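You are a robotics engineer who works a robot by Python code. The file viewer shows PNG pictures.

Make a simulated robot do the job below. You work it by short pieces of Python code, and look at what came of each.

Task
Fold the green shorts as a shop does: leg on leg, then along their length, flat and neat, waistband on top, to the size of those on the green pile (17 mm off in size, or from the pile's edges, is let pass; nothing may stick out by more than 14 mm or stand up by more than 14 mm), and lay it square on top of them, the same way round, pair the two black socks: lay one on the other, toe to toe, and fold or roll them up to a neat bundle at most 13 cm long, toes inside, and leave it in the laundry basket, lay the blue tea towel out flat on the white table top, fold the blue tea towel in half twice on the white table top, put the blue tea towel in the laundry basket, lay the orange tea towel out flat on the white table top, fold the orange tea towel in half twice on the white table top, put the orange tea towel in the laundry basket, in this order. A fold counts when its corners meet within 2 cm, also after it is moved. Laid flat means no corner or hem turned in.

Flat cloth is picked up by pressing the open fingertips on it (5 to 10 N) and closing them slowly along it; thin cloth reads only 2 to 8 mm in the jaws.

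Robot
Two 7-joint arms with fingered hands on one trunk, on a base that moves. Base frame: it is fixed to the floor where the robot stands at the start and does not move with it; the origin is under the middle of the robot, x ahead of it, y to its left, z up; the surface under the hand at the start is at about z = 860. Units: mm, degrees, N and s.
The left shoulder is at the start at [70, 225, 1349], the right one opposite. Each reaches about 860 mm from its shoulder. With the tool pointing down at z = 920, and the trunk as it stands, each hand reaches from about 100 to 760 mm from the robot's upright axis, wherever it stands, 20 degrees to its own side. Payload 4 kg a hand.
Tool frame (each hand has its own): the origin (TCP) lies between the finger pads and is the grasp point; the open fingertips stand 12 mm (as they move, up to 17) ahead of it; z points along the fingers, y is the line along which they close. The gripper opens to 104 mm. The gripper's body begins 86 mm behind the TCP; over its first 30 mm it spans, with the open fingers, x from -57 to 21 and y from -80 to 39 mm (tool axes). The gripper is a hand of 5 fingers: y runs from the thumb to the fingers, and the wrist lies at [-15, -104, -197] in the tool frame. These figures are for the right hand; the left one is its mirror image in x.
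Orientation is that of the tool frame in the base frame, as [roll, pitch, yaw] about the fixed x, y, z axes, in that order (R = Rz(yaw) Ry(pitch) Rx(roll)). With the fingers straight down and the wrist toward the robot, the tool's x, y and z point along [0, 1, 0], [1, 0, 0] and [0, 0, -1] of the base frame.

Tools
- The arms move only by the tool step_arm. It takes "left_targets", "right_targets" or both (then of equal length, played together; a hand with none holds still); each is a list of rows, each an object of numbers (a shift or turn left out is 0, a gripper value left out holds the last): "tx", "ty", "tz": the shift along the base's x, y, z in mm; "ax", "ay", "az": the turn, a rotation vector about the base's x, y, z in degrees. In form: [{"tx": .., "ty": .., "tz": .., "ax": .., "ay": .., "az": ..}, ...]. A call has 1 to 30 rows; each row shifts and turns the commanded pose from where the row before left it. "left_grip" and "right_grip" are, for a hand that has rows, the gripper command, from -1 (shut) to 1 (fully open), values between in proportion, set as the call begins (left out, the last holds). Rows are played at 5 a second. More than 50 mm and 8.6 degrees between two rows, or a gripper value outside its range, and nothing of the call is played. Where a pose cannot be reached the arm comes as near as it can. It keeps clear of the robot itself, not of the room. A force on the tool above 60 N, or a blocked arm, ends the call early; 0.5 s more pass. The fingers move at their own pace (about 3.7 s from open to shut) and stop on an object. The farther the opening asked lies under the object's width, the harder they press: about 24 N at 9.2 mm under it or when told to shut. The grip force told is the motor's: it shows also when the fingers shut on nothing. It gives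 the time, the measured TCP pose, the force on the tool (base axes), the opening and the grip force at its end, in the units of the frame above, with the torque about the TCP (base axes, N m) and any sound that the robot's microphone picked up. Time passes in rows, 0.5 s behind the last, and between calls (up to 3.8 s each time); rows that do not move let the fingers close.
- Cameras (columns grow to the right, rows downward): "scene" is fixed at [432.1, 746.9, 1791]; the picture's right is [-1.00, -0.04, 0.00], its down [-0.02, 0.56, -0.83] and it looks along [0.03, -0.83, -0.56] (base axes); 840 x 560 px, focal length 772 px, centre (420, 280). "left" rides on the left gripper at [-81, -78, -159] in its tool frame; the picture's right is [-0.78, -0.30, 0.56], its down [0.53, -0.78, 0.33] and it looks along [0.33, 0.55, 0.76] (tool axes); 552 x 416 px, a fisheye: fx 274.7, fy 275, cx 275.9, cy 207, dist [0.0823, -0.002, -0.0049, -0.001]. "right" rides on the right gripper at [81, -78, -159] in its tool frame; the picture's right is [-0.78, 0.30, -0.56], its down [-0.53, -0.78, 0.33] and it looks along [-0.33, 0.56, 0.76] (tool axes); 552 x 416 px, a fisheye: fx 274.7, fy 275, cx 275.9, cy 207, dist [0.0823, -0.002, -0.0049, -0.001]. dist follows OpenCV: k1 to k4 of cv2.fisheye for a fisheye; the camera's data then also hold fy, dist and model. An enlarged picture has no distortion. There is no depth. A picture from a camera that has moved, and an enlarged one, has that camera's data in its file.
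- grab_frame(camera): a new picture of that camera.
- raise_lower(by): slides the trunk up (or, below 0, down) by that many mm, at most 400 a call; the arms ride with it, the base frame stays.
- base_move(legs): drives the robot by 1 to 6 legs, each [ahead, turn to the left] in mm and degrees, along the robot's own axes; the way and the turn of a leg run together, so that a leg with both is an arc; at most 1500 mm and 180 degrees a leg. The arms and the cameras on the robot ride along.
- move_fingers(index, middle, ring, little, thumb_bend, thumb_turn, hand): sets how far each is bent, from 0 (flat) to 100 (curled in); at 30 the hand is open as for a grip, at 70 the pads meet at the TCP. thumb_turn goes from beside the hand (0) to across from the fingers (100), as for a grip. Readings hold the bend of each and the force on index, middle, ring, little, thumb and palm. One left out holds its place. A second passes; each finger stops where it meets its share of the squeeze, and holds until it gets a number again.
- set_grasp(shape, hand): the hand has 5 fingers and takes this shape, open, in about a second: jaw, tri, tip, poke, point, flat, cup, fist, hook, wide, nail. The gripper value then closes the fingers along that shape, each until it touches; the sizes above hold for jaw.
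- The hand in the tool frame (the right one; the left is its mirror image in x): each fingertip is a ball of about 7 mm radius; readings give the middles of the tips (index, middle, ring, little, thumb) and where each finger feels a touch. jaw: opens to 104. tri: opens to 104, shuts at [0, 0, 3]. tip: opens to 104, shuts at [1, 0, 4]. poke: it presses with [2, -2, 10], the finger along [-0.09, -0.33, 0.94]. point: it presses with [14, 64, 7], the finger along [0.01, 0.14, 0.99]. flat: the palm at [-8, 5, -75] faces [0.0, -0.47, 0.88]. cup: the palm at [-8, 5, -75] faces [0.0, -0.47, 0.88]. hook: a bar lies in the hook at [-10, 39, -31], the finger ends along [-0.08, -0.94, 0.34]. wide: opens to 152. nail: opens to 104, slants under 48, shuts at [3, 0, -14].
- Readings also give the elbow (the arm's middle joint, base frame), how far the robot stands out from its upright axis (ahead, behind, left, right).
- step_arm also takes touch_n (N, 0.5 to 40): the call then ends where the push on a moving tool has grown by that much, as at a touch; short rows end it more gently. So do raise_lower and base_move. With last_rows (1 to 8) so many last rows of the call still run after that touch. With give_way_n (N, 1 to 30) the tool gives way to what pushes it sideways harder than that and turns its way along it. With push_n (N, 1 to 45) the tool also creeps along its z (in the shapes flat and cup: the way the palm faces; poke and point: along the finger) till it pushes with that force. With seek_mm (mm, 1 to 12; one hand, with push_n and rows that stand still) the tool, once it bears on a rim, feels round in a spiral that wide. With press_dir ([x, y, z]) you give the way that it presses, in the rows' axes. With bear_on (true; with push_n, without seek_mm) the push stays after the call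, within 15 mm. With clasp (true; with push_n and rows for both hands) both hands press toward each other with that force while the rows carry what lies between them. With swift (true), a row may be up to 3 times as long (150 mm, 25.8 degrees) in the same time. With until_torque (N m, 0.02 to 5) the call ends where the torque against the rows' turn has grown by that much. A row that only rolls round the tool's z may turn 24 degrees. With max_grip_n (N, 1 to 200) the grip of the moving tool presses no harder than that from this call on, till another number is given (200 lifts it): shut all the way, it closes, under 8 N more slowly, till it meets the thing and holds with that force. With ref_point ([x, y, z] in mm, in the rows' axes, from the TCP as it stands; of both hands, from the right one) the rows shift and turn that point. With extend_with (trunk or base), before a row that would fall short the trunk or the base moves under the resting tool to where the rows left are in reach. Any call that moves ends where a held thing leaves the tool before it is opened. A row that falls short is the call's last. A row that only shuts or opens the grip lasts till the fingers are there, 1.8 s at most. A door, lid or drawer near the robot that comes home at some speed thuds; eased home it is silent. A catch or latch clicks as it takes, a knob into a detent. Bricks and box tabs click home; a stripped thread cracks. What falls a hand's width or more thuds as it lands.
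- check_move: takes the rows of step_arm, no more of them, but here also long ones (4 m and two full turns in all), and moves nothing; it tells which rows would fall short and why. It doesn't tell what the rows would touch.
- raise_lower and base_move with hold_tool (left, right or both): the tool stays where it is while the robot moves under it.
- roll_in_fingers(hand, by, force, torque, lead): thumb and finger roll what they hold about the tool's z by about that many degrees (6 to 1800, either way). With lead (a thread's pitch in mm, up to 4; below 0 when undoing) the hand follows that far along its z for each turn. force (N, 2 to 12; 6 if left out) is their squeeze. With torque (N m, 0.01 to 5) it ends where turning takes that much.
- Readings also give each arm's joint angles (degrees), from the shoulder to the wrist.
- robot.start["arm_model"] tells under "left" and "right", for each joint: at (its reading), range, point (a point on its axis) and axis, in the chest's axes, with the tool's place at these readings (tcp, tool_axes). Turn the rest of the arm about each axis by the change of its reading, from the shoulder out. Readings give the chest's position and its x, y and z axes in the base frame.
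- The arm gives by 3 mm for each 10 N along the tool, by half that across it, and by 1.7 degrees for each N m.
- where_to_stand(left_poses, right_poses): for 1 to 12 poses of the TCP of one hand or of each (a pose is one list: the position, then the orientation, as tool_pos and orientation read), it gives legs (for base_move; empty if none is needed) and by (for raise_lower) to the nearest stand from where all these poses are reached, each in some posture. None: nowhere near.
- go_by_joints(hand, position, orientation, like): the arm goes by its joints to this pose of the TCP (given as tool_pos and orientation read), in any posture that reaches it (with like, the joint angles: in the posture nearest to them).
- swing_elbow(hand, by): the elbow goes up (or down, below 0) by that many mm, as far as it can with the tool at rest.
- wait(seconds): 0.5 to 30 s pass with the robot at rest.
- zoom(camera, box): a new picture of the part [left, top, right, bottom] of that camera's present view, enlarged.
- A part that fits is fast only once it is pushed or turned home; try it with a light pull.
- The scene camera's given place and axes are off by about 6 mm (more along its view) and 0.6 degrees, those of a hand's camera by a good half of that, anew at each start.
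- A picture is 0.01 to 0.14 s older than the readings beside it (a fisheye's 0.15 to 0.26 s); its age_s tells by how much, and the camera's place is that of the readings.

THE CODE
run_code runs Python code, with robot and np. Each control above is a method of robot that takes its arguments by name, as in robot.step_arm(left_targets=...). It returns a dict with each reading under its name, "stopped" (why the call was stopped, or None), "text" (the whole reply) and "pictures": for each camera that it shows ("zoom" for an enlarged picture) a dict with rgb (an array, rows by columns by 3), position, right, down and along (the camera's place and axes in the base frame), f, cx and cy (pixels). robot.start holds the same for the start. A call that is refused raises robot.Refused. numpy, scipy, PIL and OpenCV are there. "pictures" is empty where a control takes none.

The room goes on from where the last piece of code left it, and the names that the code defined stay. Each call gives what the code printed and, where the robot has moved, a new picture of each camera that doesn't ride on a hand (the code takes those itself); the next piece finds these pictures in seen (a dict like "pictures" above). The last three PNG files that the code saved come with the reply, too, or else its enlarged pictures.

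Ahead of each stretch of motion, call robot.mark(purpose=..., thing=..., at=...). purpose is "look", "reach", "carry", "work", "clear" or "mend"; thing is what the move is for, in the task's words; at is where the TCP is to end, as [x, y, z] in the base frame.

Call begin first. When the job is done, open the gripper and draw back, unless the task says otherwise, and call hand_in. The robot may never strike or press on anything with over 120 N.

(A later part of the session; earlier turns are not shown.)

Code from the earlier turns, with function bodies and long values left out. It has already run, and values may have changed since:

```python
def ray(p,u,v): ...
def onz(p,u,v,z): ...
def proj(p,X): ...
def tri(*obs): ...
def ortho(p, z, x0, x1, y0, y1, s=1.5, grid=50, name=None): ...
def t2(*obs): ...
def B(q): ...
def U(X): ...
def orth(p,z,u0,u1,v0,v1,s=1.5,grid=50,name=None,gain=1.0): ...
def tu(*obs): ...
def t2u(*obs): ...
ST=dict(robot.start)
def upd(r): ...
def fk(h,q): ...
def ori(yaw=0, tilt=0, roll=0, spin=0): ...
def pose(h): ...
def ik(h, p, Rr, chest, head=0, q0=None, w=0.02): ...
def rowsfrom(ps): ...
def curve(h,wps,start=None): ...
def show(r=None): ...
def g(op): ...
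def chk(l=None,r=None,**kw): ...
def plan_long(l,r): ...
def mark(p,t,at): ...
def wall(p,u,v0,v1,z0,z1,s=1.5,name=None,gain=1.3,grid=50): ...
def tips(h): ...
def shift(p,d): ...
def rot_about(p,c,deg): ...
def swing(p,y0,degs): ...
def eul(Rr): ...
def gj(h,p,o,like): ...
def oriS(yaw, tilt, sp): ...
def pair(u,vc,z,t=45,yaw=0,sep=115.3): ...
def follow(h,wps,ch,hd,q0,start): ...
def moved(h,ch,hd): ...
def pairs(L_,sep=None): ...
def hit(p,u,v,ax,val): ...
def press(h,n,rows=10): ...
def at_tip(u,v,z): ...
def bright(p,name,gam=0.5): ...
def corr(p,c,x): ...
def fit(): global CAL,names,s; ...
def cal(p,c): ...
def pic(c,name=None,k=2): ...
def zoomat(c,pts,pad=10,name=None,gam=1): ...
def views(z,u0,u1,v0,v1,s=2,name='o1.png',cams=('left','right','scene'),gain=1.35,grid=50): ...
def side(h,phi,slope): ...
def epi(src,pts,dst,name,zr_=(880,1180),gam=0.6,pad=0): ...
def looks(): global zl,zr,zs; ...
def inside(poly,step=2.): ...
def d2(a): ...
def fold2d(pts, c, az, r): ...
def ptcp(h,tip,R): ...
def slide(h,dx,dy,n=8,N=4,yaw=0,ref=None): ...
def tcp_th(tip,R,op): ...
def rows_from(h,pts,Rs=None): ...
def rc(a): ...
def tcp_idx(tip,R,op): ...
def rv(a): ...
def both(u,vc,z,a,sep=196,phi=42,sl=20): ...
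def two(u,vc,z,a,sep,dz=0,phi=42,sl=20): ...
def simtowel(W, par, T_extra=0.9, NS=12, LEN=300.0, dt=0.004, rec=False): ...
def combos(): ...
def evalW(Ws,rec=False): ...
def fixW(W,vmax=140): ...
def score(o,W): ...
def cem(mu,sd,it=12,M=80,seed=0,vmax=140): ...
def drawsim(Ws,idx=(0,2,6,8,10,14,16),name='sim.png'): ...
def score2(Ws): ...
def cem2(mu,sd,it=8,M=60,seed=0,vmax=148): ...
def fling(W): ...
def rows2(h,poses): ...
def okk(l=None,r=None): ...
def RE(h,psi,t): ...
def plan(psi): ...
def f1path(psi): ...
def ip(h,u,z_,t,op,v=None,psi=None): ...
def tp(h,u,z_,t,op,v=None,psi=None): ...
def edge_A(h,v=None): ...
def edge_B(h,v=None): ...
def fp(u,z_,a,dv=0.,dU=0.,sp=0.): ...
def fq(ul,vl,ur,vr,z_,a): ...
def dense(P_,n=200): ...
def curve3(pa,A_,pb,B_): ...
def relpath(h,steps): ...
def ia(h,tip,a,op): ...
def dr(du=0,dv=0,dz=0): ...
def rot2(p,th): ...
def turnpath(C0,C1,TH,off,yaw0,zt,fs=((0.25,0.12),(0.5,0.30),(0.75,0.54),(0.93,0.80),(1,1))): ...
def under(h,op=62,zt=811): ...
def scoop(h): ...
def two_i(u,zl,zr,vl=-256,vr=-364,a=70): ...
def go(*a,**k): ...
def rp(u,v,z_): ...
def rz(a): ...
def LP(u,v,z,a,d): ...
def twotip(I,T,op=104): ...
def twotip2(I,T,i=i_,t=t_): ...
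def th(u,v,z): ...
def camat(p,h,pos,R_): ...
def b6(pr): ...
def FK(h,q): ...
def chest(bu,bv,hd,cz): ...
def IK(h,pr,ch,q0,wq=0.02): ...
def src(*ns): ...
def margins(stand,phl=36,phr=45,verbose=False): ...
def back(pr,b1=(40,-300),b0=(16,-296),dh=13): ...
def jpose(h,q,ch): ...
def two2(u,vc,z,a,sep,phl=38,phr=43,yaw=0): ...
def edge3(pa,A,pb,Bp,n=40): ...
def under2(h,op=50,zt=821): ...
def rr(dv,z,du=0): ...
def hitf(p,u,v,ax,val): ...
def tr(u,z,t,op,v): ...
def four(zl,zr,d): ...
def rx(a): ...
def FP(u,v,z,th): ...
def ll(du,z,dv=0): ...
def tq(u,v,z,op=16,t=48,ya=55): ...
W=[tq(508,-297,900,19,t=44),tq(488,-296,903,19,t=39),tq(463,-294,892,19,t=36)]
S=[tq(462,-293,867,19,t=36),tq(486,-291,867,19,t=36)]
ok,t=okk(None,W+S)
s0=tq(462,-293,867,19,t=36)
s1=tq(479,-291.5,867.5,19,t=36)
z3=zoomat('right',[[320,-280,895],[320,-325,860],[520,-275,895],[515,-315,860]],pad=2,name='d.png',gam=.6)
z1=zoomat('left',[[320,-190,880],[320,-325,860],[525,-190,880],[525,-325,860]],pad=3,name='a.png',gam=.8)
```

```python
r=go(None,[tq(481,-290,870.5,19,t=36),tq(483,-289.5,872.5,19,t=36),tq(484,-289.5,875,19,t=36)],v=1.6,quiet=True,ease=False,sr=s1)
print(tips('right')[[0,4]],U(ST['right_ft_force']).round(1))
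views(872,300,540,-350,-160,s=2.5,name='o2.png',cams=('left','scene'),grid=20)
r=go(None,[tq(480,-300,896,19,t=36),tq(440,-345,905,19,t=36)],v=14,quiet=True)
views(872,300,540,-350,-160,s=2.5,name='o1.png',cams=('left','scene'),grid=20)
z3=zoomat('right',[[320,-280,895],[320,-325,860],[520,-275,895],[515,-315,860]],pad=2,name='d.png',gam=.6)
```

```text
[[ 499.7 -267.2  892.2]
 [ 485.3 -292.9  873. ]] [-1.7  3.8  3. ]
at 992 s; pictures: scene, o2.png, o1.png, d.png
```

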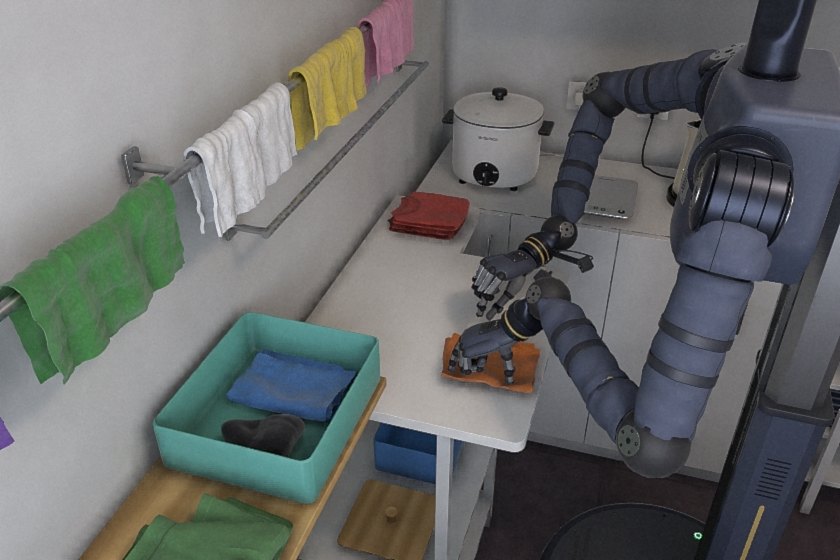

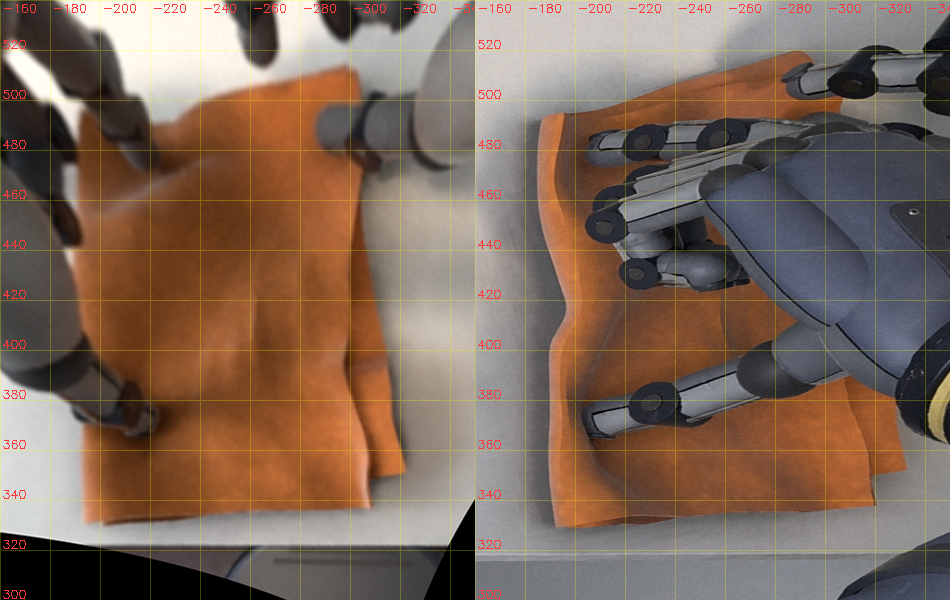

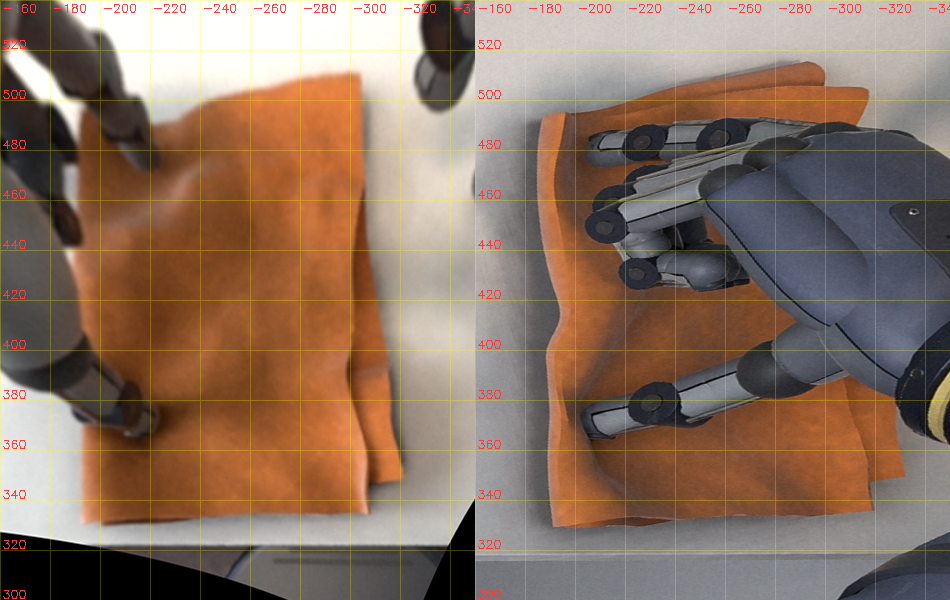

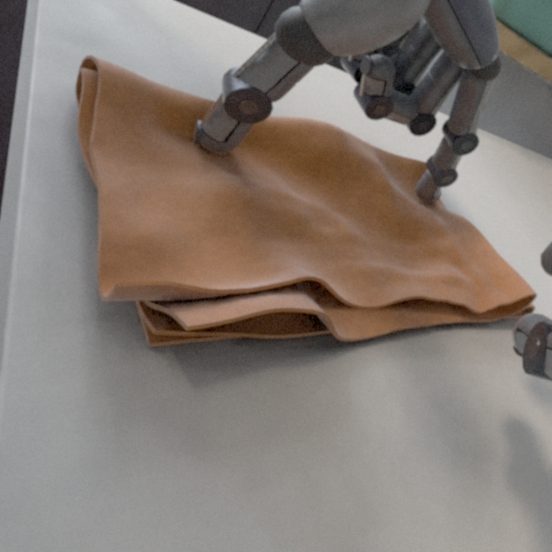

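```python
z2=zoomat('right',[[325,-290,895],[325,-330,860],[410,-290,895],[410,-325,860]],pad=2,name='c.png',gam=.55)
z1=zoomat('left',[[322,-270,890],[322,-335,860],[410,-270,890],[410,-335,860]],pad=2,name='a.png',gam=.7)
z5=zoomat('scene',[(322,-275,860),(400,-275,860),(400,-335,890),(322,-335,890)],pad=3,name='b.png',gam=0.7)
```

```text
at 992 s; pictures: c.png, a.png, b.png
```

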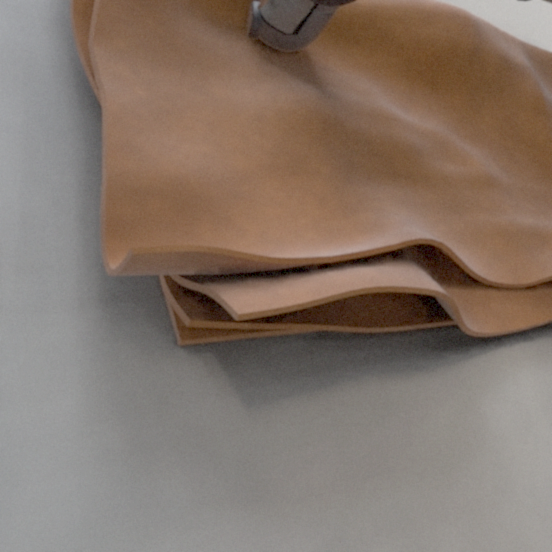

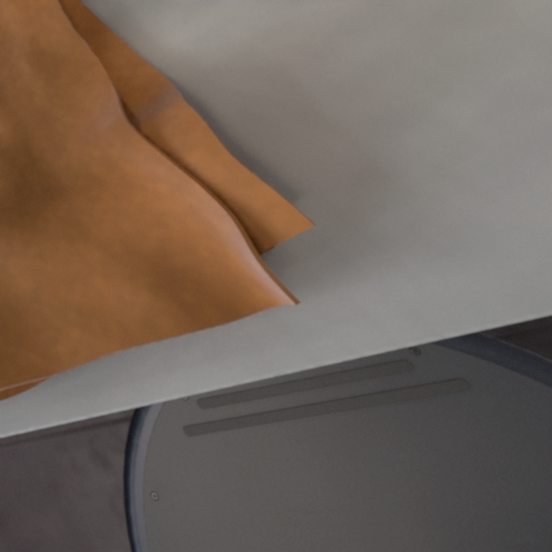

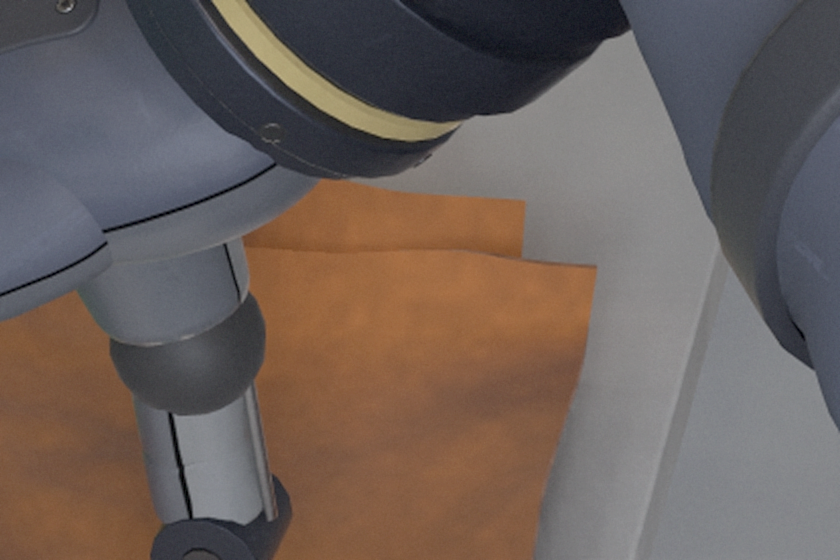

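```python
print('top',tu((z2,131,251),(z1,299,303),(z5,597,266)))
print('top bend',tu((z2,110,273),(z1,285,305)))
print('second',tu((z2,238,318),(z1,315,227),(z5,525,201)))
print('third',hitf(z2,187,325,2,864),'bottom',hitf(z2,180,343,2,860.5))
print('second hump',tu((z2,440,295),(z1,178,92)),'top hump',tu((z2,432,243),(z1,128,122)))
print('base edge',[hitf(z2,*uv,2,860.5).tolist() for uv in ((300,333),(440,325))],'second valley',hitf(z2,480,335,2,863))
```

```text
top (array([ 334.3, -308.2,  880.2]), [0.9, 0.8, 0.7])
top bend (array([ 333.9, -305.3,  870.7]), [0.4, 0.4])
second (array([ 347.7, -321. ,  879.6]), [0.8, 0.9, 0.9])
third [ 345.8 -310.9  864. ] bottom [ 345.8 -312.1  860.5]
second hump (array([ 388.7, -313.8,  875.6]), [2.4, 2.4]) top hump (array([ 388.9, -298.3,  875.3]), [0.4, 0.4])
base edge [[365.4, -310.7, 860.5], [394.8, -309.6, 860.5]] second valley [ 401.9 -314.7  863. ]
at 992 s; pictures: none, as the robot has not moved
```

```python
ft=np.array(ST['left_fingertips']); il,tl=ft[0],ft[4]; print(il,tl)
def li(u,v,z,ya=-45,t=-7):
    R_=ori(ya,t); return (np.array([u,v,z],float)-R_@il,R_)
def pr_(u,v,z): return tq(u,v,z,34,t=38,ya=60)
pl,Rl=pose('left')
Wl=[(pl+[0,0,28],Rl),li(474,-250,905,-22,-4),li(468,-288,893)]
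Wr=[tq(405,-350,905,25,t=37,ya=57),pr_(370,-340,903),pr_(352,-321,897)]
ok,t=okk(Wl+[li(468,-288,867),li(488,-290,867)],Wr+[pr_(352,-319,864.5)]*2); print(ok,t[:400] if not ok else '')
if ok:
    mark('mend','orange tea towel',Wl[-1][0])
    r=go(Wl,Wr,rg=g(34),v=16,w=6)
    print(tips('left')[[0,4]],tips('right')[[0,4]])
    views(872,300,540,-350,-160,s=2.5,name='o1.png',cams=('left','scene'),grid=20)
    z2=zoomat('right',[[325,-280,905],[325,-335,860],[410,-280,905],[410,-325,860]],pad=2,name='c.png',gam=.55)
    z1=zoomat('left',[[322,-270,890],[322,-335,860],[410,-270,890],[410,-335,860]],pad=2,name='a.png',gam=.7)
```

```text
[-6.1 52.7  4.1] [ -0.9 -54.8   2. ]
True 
STOPPED: stopped in row 4 (left hand): the held thing left the tool; the commanded pose is now the measured one
left pos [ 425.1 -210.8  899.1] y [ 1.   -0.02  0.  ] z [ 0.  0. -1.] F [ 1.5 -0.4 -0.7] open 91.4 grip 0.1 ff [0.0, 0.2, 0.0, 0.0, 0.0, 0.0] q [7, 26, -49, 119, -7, -80, 54] elb [ 143.   56. 1051.]
right pos [ 408.  -335.8  918.6] y [0.43 0.67 0.61] z [ 0.33  0.51 -0.79] F [0.8 1.6 2.1] open 35.5 grip 0.0 ff [0.0, 0.0, 0.0, 0.0, 0.1, 0.1] q [59, 45, -122, 108, -81, -34, 136] elb [ 283. -751. 1212.]
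t 993.1 base [  17. -299.] -1.1 chest z 1349.3
[[ 477.7 -217.9  895. ]
 [ 372.1 -210.5  897. ]] [[ 418.2 -316.7  930.1]
 [ 397.8 -350.9  899.8]]
at 993 s; pictures: scene, o1.png, c.png, a.png
```

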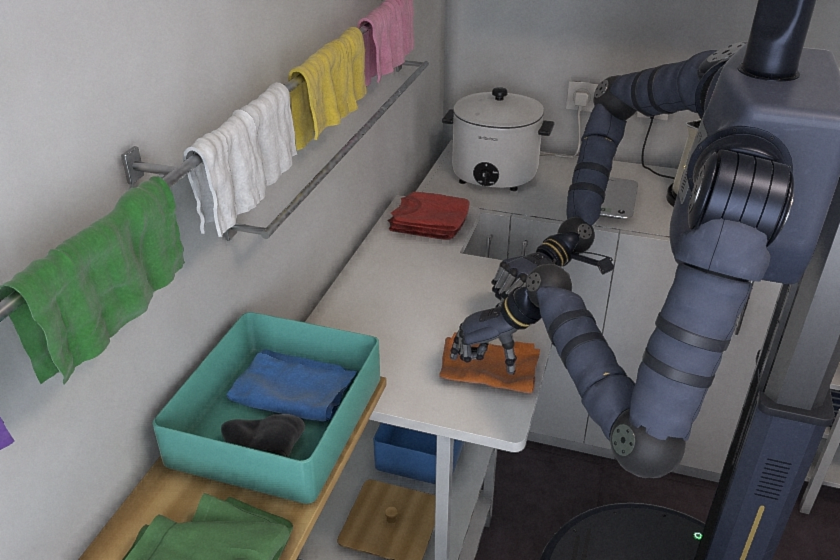

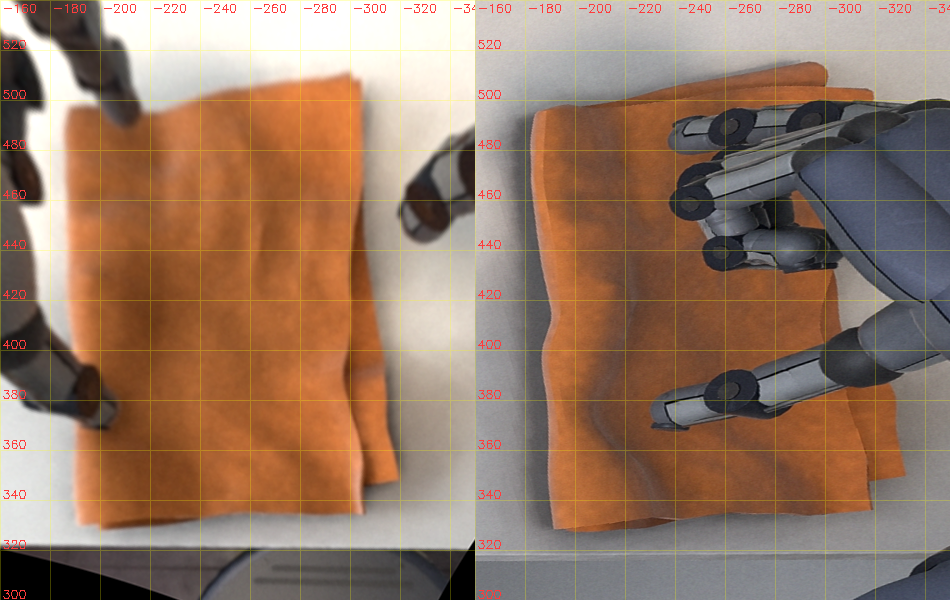

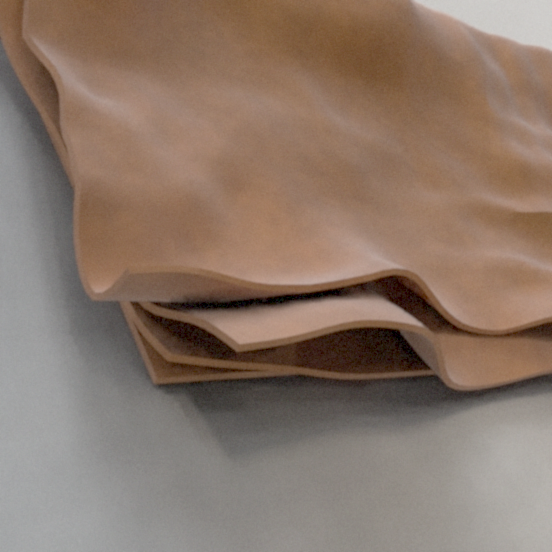

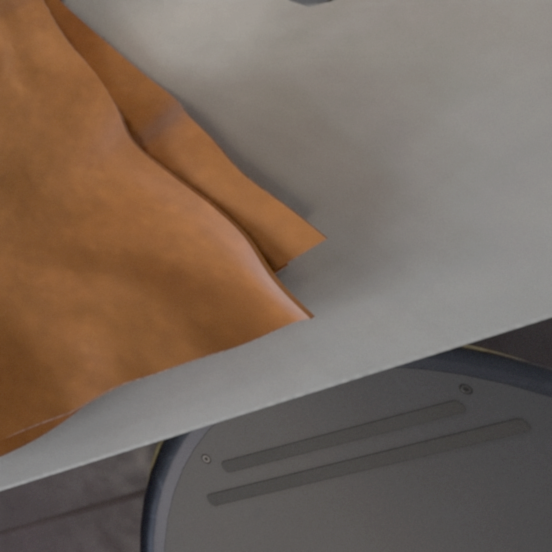

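```python
ft=np.array(ST['left_fingertips']); il,tl=ft[0],ft[4]; print(il,tl)
print('second',tu((z2,238,348),(z1,326,238)),'top',tu((z2,126,269),(z1,314,317)))
Wl=[li(474,-250,905,-22,-4),li(468,-288,893)]
Wr=[pr_(370,-340,903),pr_(352,-320,897)]
r=go(Wl,Wr,v=16,w=6)
print(tips('left')[[0,4]],tips('right')[[0,4]])
views(872,300,540,-350,-160,s=2.5,name='o1.png',cams=('left','scene'),grid=20)
z2=zoomat('right',[[325,-280,905],[325,-335,860],[410,-280,905],[410,-325,860]],pad=2,name='c.png',gam=.55)
z1=zoomat('left',[[322,-270,890],[322,-335,860],[410,-270,890],[410,-335,860]],pad=2,name='a.png',gam=.7)
```

```text
[-6.1 52.7  4.1] [ -0.8 -53.    2.1]
second (array([ 348.2, -318.9,  879.5]), [0.6, 0.6]) top (array([ 334.6, -305.7,  880. ]), [0.2, 0.2])
left pos [ 435.3 -247.5  904.1] y [ 0.7  -0.7  -0.12] z [-0.09  0.09 -0.99] F [ 1.2 -0.4  1.6] open 91.4 grip 0.1 ff [0.0, 0.0, 0.0, 0.1, 0.1, 0.0] q [24, 31, -55, 111, 30, -69, 15] elb [ 221.   79. 1088.]
right pos [ 360.8 -304.8  914.4] y [0.39 0.68 0.62] z [ 0.31  0.53 -0.79] F [-0.1  2.6  2.7] open 35.5 grip 0.0 ff [0.1, 0.0, 0.0, 0.1, 0.1, 0.1] q [54, 42, -123, 112, -77, -37, 127] elb [ 281. -738. 1191.]
t 995.3 base [  17. -299.] -1.1 chest z 1348.6
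[[ 467.6 -288.4  893.5]
 [ 397.3 -210.7  908.6]] [[ 370.1 -285.4  926.1]
 [ 351.3 -320.2  895.4]]
at 995 s; pictures: scene, o1.png, c.png, a.png
```

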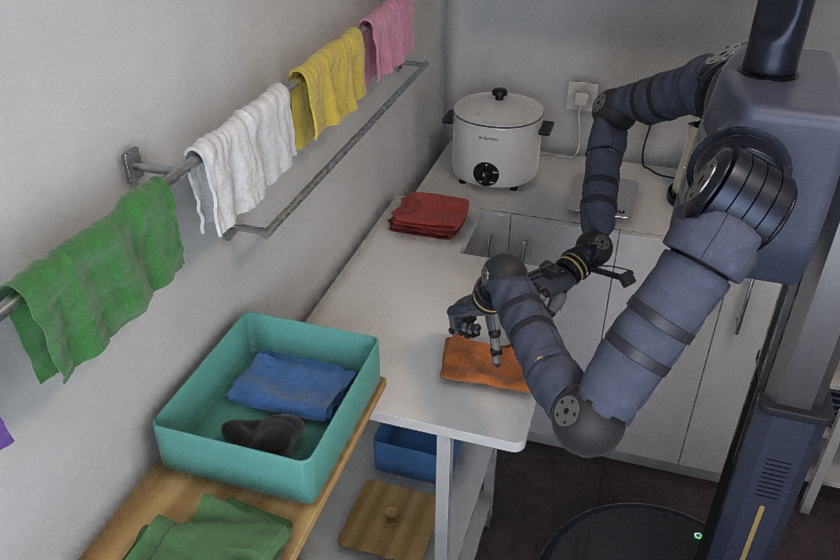

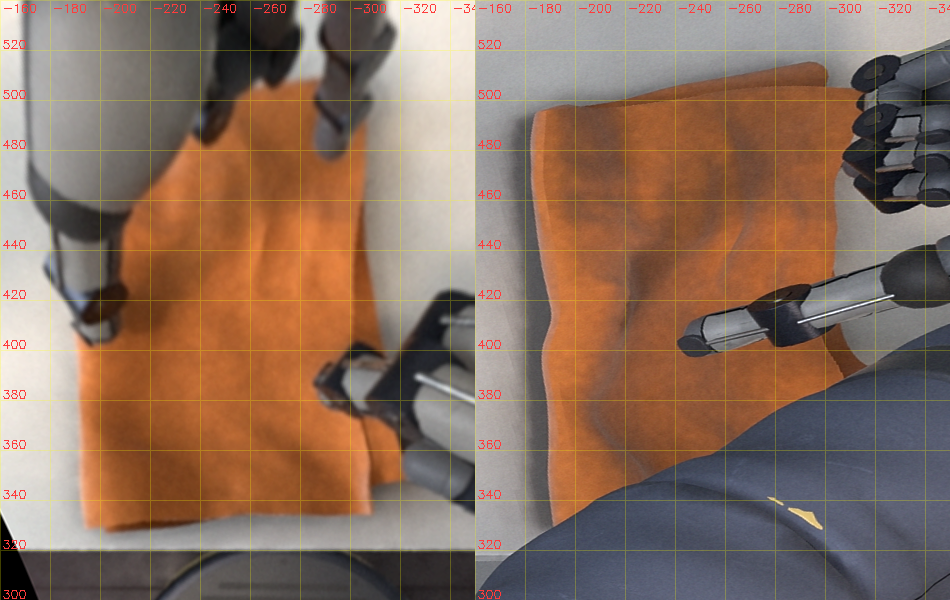

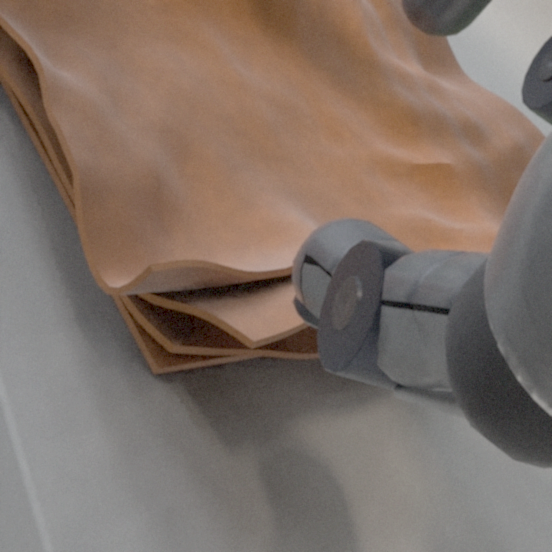

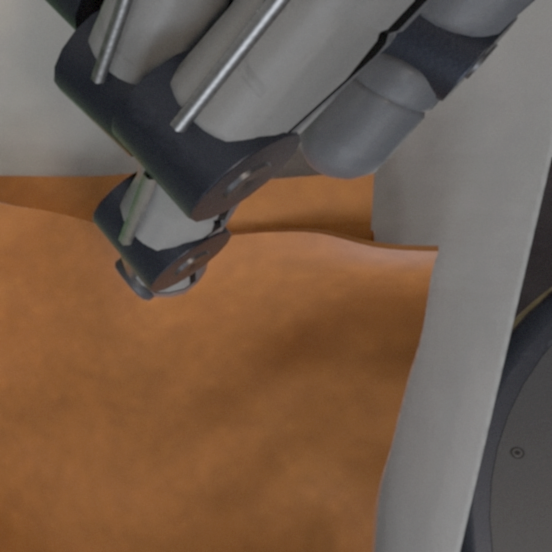

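```python
f0=ST['left_ft_force'][2]; f1=ST['right_ft_force'][2]
mark('mend','orange tea towel',li(484,-290,868)[0])
q1=pr_(355.5,-316,864.5); l1=li(468,-288,868)
r=go([li(468,-288,890),li(468,-288,882),l1],[pr_(355,-315,888),pr_(355.5,-316,872),q1],v=7,quiet=True)
print(tips('left')[[0]],tips('right')[[4]],ST['left_ft_force'][2]-f0,ST['right_ft_force'][2]-f1,ST['right_grasp_force'])
z2=zoomat('right',[[325,-280,895],[325,-335,860],[410,-280,895],[410,-325,860]],pad=2,name='c.png',gam=.55)
z1=zoomat('left',[[322,-270,880],[322,-335,860],[520,-270,880],[520,-335,860]],pad=2,name='a.png',gam=.7)
```

```text
[[ 468.1 -288.7  869.8]] [[ 356.8 -312.3  869.3]] 3.9 8.100000000000001 0.1
at 997 s; pictures: scene, c.png, a.png
```

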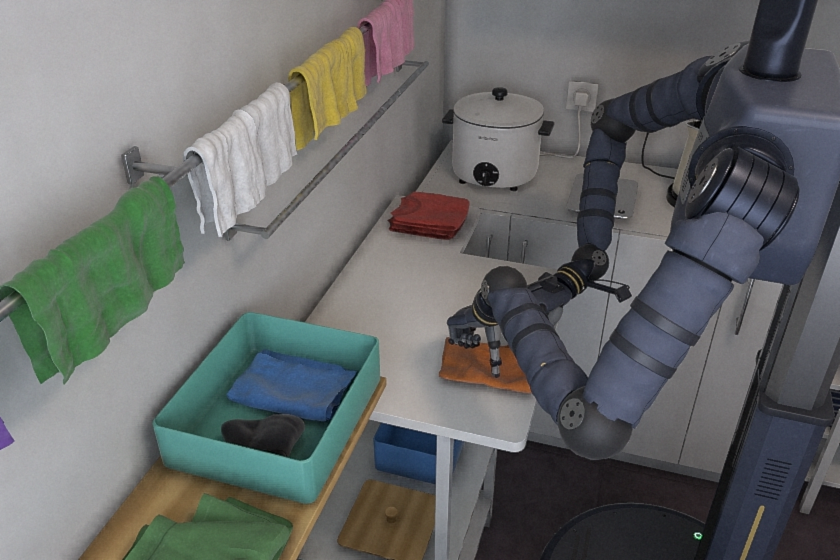

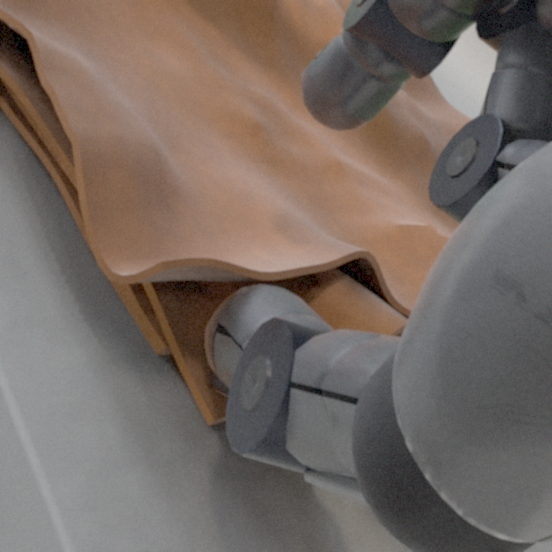

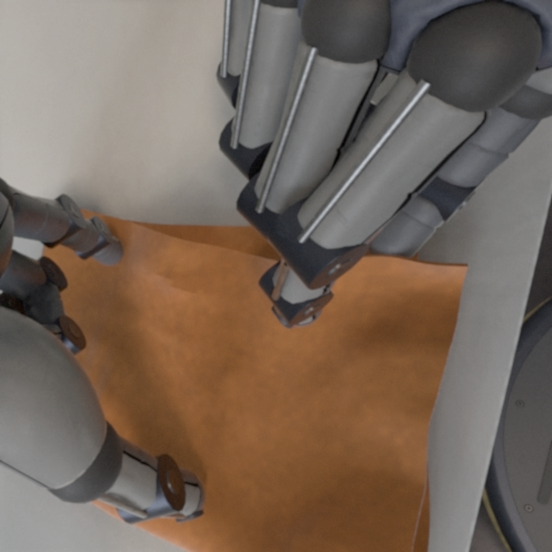

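```python
print('second',hitf(z2,212,423,2,862),'base',hitf(z2,160,352,2,861),'top',tu((z2,155,263),(z1,467,266)))
l2=li(484,-291,868)
r=go([l2],None,n=6,quiet=True,sl=l1)
print(tips('left')[[0]],tips('right')[[4]],U(ST['left_ft_force']).round(1))
z2=zoomat('right',[[325,-280,895],[325,-335,860],[410,-280,895],[410,-325,860]],pad=2,name='c.png',gam=.55)
z1=zoomat('left',[[322,-270,880],[322,-335,860],[520,-270,880],[520,-335,860]],pad=2,name='a.png',gam=.7)
views(868,300,540,-350,-160,s=2.5,name='o1.png',cams=('left','scene'),grid=20)
```

```text
second [ 350.6 -320.4  862. ] base [ 348.6 -307.7  861. ] top (array([ 335.8, -306.9,  876.6]), [0.3, 0.3])
[[ 480.2 -290.9  869.2]] [[ 357.1 -312.7  869.4]] [-2.5 -0.6  5.4]
at 999 s; pictures: scene, c.png, a.png, o1.png
```

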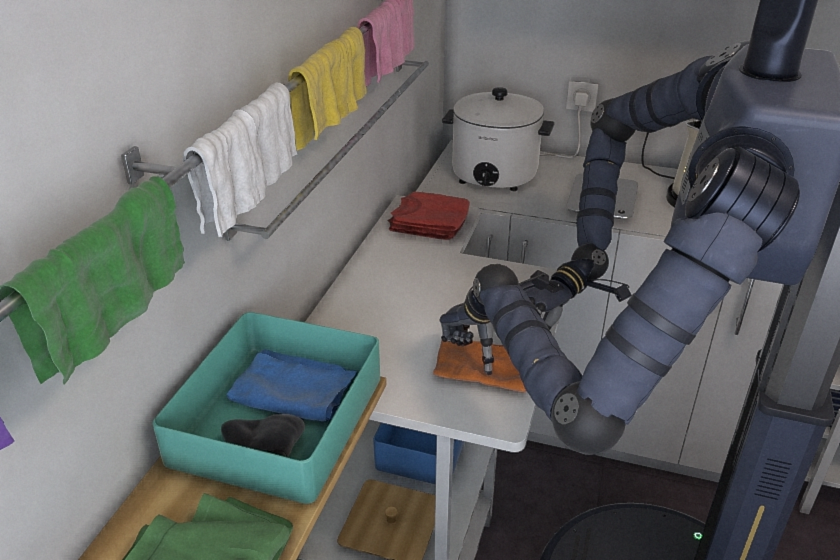

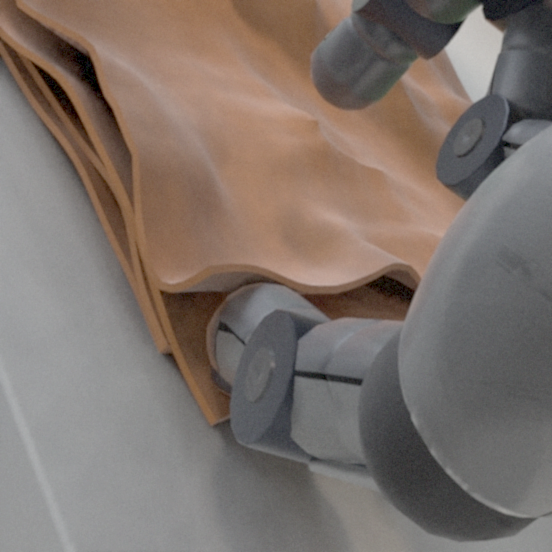

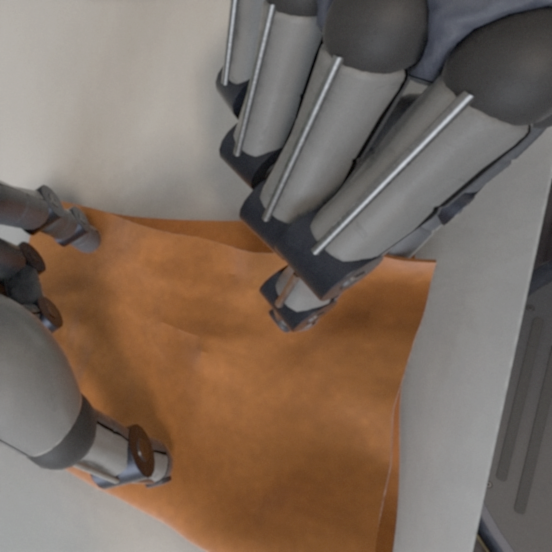

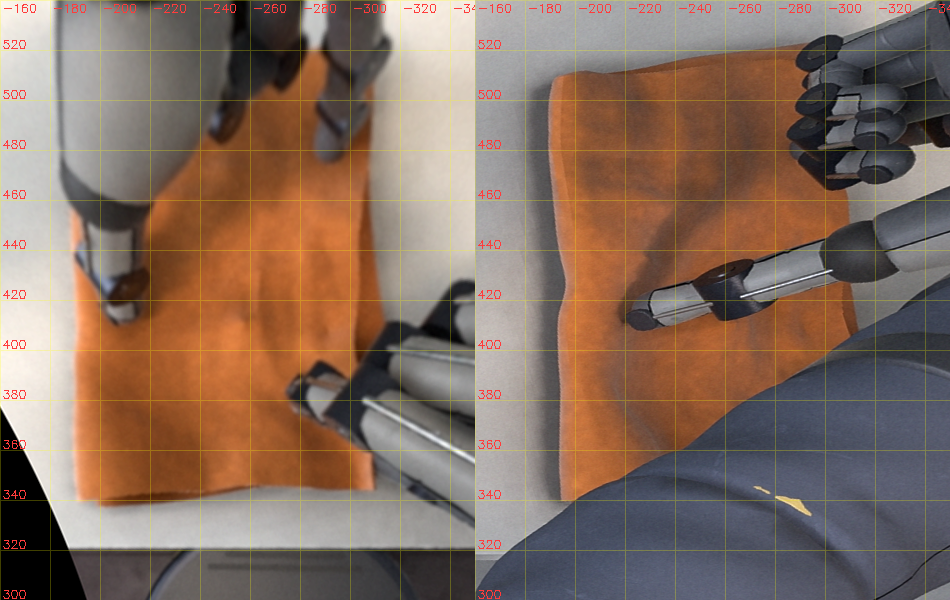

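```python
print('second',hitf(z2,213,425,2,862),'base',hitf(z2,164,352,2,861),'top',tu((z2,212,265),(z1,436,262)))
l3=li(488,-292,868)
r=go([l3],None,n=3,quiet=True,sl=l2); print(tips('left')[[0]])
mark('mend','orange tea towel',pr_(352,-307,866)[0])
r=go(None,[pr_(356,-316,872),pr_(355,-323,877),pr_(354,-317,893),pr_(355,-301,893)],v=8,quiet=True,sr=q1)
print(tips('right')[[4]])
z2=zoomat('right',[[330,-280,895],[330,-335,860],[410,-280,895],[410,-325,860]],pad=2,name='c.png',gam=.55)
z1=zoomat('left',[[330,-280,880],[330,-330,860],[400,-280,880],[400,-330,860]],pad=2,name='a.png',gam=.7)
```

```text
second [ 349.8 -321.2  862. ] base [ 348.5 -308.2  861. ] top (array([ 344.2, -307.3,  877.9]), [0.3, 0.3])
[[ 482.4 -291.3  870. ]]
[[ 354.2 -300.5  891.1]]
at 1002 s; pictures: scene, c.png, a.png
```

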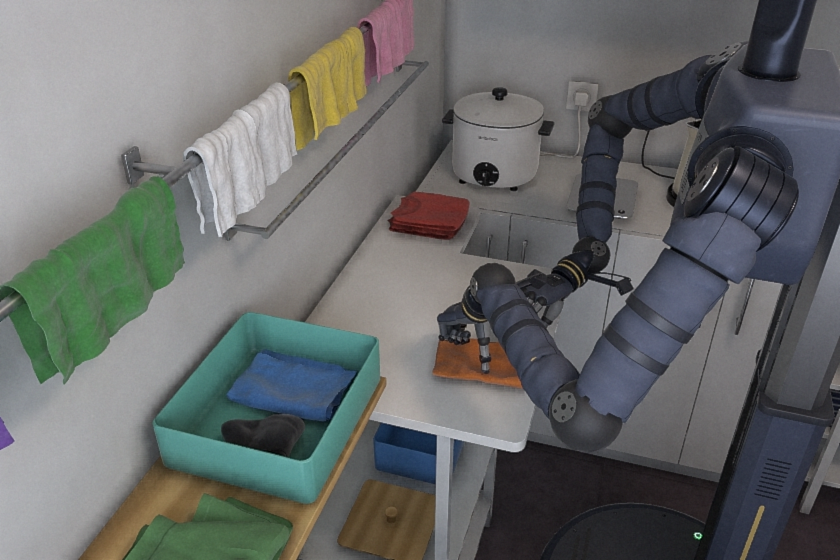

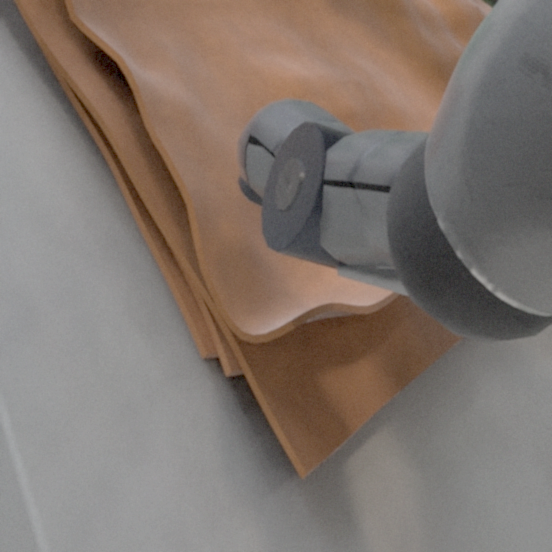

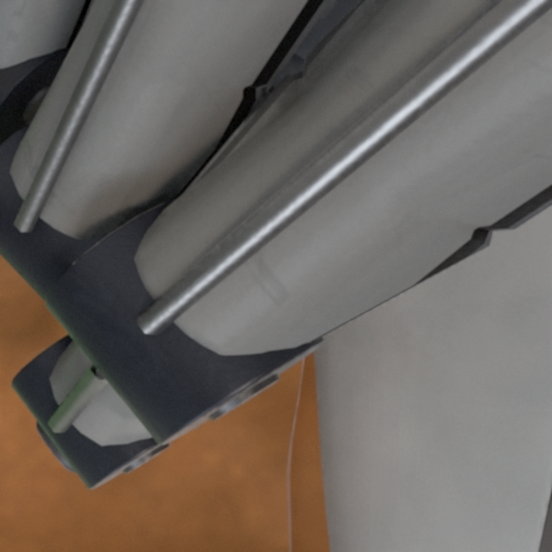

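```python
print('second',[hitf(z2,303,476,2,z).tolist() for z in (861,864,867)])
print('third',[hitf(z2,226,375,2,z).tolist() for z in (862,864)],'bottom',hitf(z2,202,357,2,860.5))
print('top',[hitf(z2,303,320,2,z).tolist() for z in (874,877,880)],'bend',[hitf(z2,250,338,2,z).tolist() for z in (866,869)])
print('second edge',[hitf(z2,*uv,2,863).tolist() for uv in ((380,410),(458,343))])
z4=zoomat('right',[[325,-180,895],[325,-335,860],[530,-180,895],[530,-325,860]],pad=2,name='d.png',gam=.65)
views(866,300,540,-350,-160,s=2.5,name='o1.png',cams=('left','right','scene'),grid=20)
```

```text
second [[363.7, -334.0, 861.0], [360.2, -335.1, 864.0], [356.8, -336.2, 867.0]]
third [[356.3, -318.0, 862.0], [354.1, -319.0, 864.0]] bottom [ 354.8 -313.9  860.5]
top [[362.8, -317.8, 874.0], [358.9, -319.5, 877.0], [355.1, -321.1, 880.0]] bend [[359.8, -315.0, 866.0], [356.3, -316.7, 869.0]]
second edge [[384.4, -328.2, 863.0], [414.4, -319.8, 863.0]]
at 1002 s; pictures: d.png, o1.png
```

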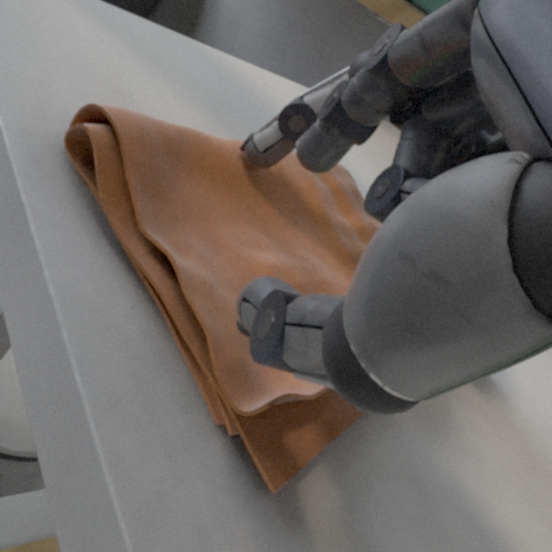

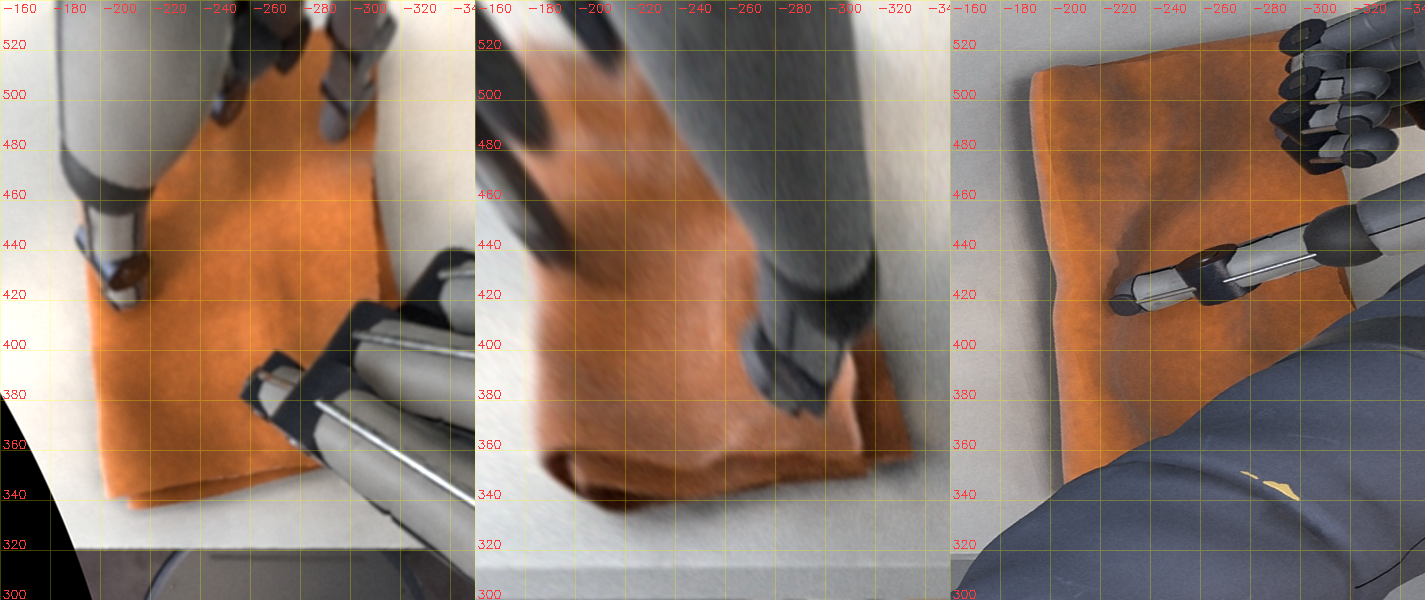

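```python
z1=zoomat('left',[[330,-190,880],[330,-310,860],[385,-190,880],[385,-310,860]],pad=2,name='a.png',gam=.7)
z2=zoomat('right',[[332,-195,890],[332,-290,860],[375,-195,890],[375,-290,860]],pad=1,name='c.png',gam=.6)
z4=zoomat('right',[[338,-260,880],[338,-338,860],[375,-260,880],[375,-338,860]],pad=1,name='d.png',gam=.6)
```

```text
at 1002 s; pictures: a.png, c.png, d.png
```

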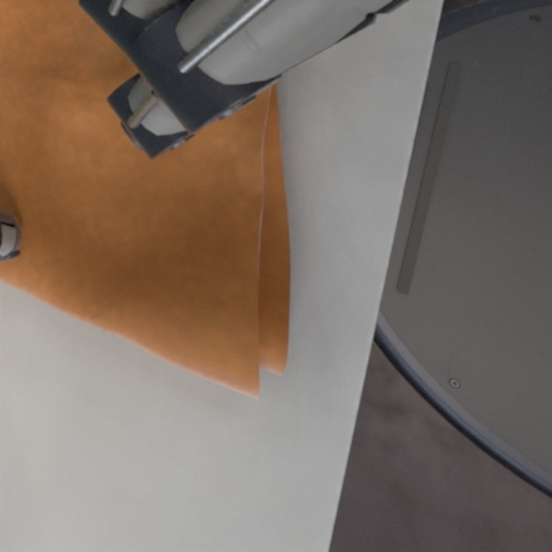

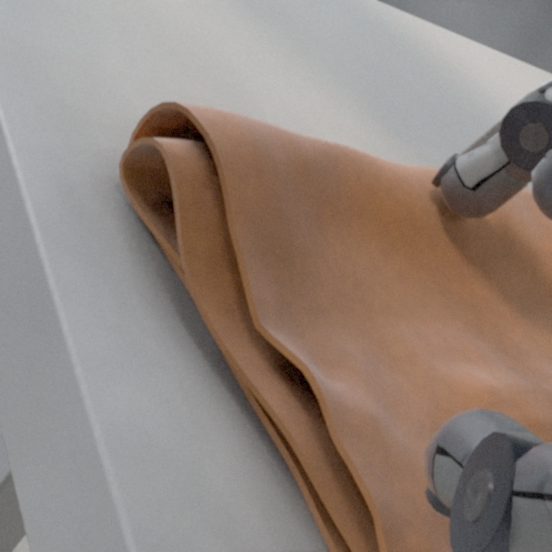

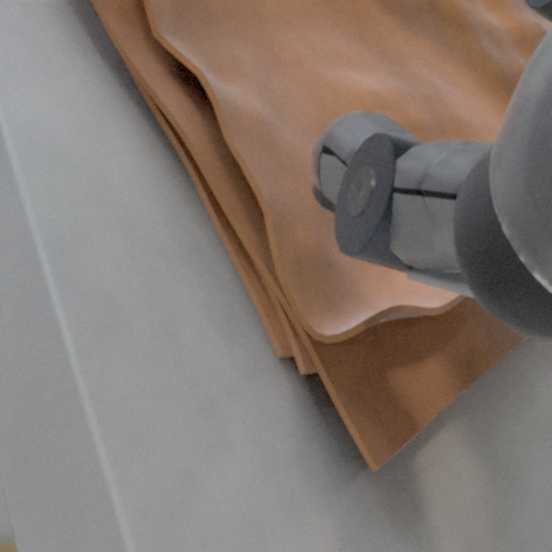

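```python
print('outer apex',hitf(z1,258,397,2,875),'inner apex',hitf(z1,283,373,2,872))
print('second hem',[hitf(z1,*uv,2,z).tolist() for uv,z in (((290,270),867),((287,210),865),((281,160),865),((275,90),865))])
print('top hem',[hitf(z1,*uv,2,z).tolist() for uv,z in (((259,270),875),((261,210),872),((264,160),872),((269,95),869))])
print('second hem r',[hitf(z2,*uv,2,z).tolist() for uv,z in (((183,270),865),((230,365),865),((300,465),865),((345,545),865))])
print('top hem r',[hitf(z2,*uv,2,z).tolist() for uv,z in (((256,325),871),((308,372),874),((340,460),870),((380,540),868))])
def p2(u,v,z): return tq(u,v,z,24,t=40,ya=32)
Wl=[li(478,-288,900),li(410,-262,912,-48),li(350,-256,895,-50)]
Wr=[tq(358,-318,900,28,t=39,ya=50),tq(362,-332,900,24,t=40,ya=38),p2(366,-331,885)]
ok,t=okk(Wl+[li(350,-256,867,-50)]*3+[li(350,-243,867,-50)],Wr+[p2(366,-331,865),p2(366,-322,865),p2(363,-310,867),p2(363,-310,867)]); print(ok,t[:400] if not ok else '')
```

```text
outer apex [ 341.  -206.2  875. ] inner apex [ 336.9 -213.8  872. ]
second hem [[339.7, -238.7, 867.0], [343.2, -254.1, 865.0], [347.2, -267.5, 865.0], [352.5, -287.6, 865.0]]
top hem [[346.8, -236.8, 875.0], [349.3, -252.1, 872.0], [351.3, -266.0, 872.0], [353.7, -285.2, 869.0]]
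second hem r [[341.7, -238.3, 865.0], [343.6, -260.1, 865.0], [349.6, -280.4, 865.0], [351.8, -295.4, 865.0]]
top hem r [[346.5, -256.2, 871.0], [350.0, -268.9, 874.0], [352.9, -283.3, 870.0], [356.1, -296.9, 868.0]]
True
at 1002 s; pictures: scene
```

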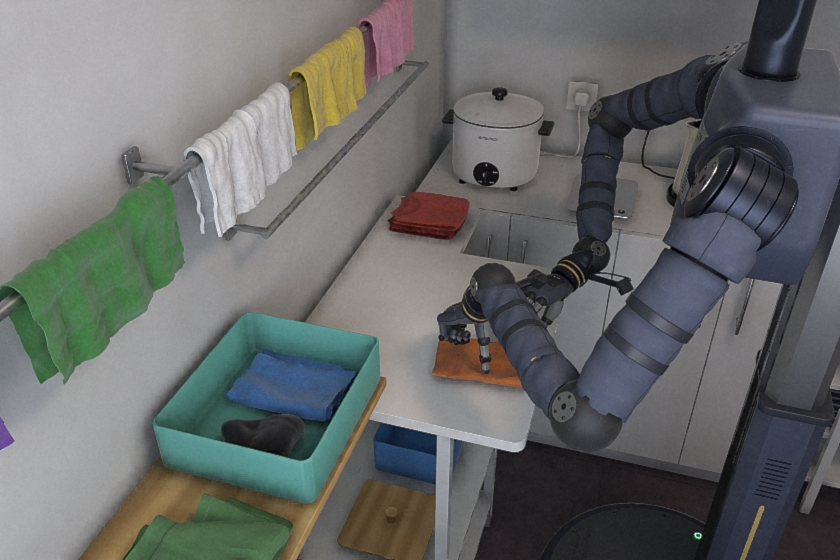

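```python
mark('mend','orange tea towel',p2(366,-331,866)[0])
r=go([li(484,-291.5,871),li(483,-291,878)],None,n=3,ease=False,quiet=True,sl=l3)
Wl=[li(476,-288,902),li(410,-262,912,-48),li(346,-252,893,-50)]
r=go(Wl,Wr,rg=g(24),v=20,w=6)
print(tips('left')[[0,4]],tips('right')[[0,4]]); print(ST['left_fingertips'][0])
z2=zoomat('right',[[332,-195,895],[332,-345,860],[385,-195,895],[385,-345,860]],pad=1,name='c.png',gam=.6)
z1=zoomat('left',[[330,-195,890],[330,-345,860],[385,-195,890],[385,-345,860]],pad=2,name='a.png',gam=.7)
views(866,300,540,-350,-160,s=2.5,name='o1.png',cams=('left','right','scene'),grid=20)
```

```text
left pos [ 318.2 -207.8  903.5] y [ 0.64 -0.76 -0.12] z [-0.08  0.09 -0.99] F [ 2.4 -0.2  1.3] open 91.4 grip 0.1 ff [0.0, 0.1, 0.0, 0.1, 0.1, 0.0] q [10, 45, -58, 130, 22, -64, 19] elb [ 148.  146. 1111.]
right pos [ 377.6 -323.6  899.6] y [0.65 0.41 0.64] z [ 0.54  0.34 -0.77] F [-1.2  2.2  2.6] open 23.7 grip 0.0 ff [0.0, 0.1, 0.0, 0.1, 0.0, 0.1] q [40, 38, -116, 111, -63, -64, 113] elb [ 247. -716. 1134.]
t 1005.3 base [  17. -299.] -1.1 chest z 1349.3
[[ 346.8 -252.3  893.2]
 [ 283.6 -167.9  907.8]] [[ 393.3 -314.9  909.8]
 [ 366.  -330.9  884.5]]
[-6.7, 53.3, 3.9]
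at 1005 s; pictures: scene, c.png, a.png, o1.png
```

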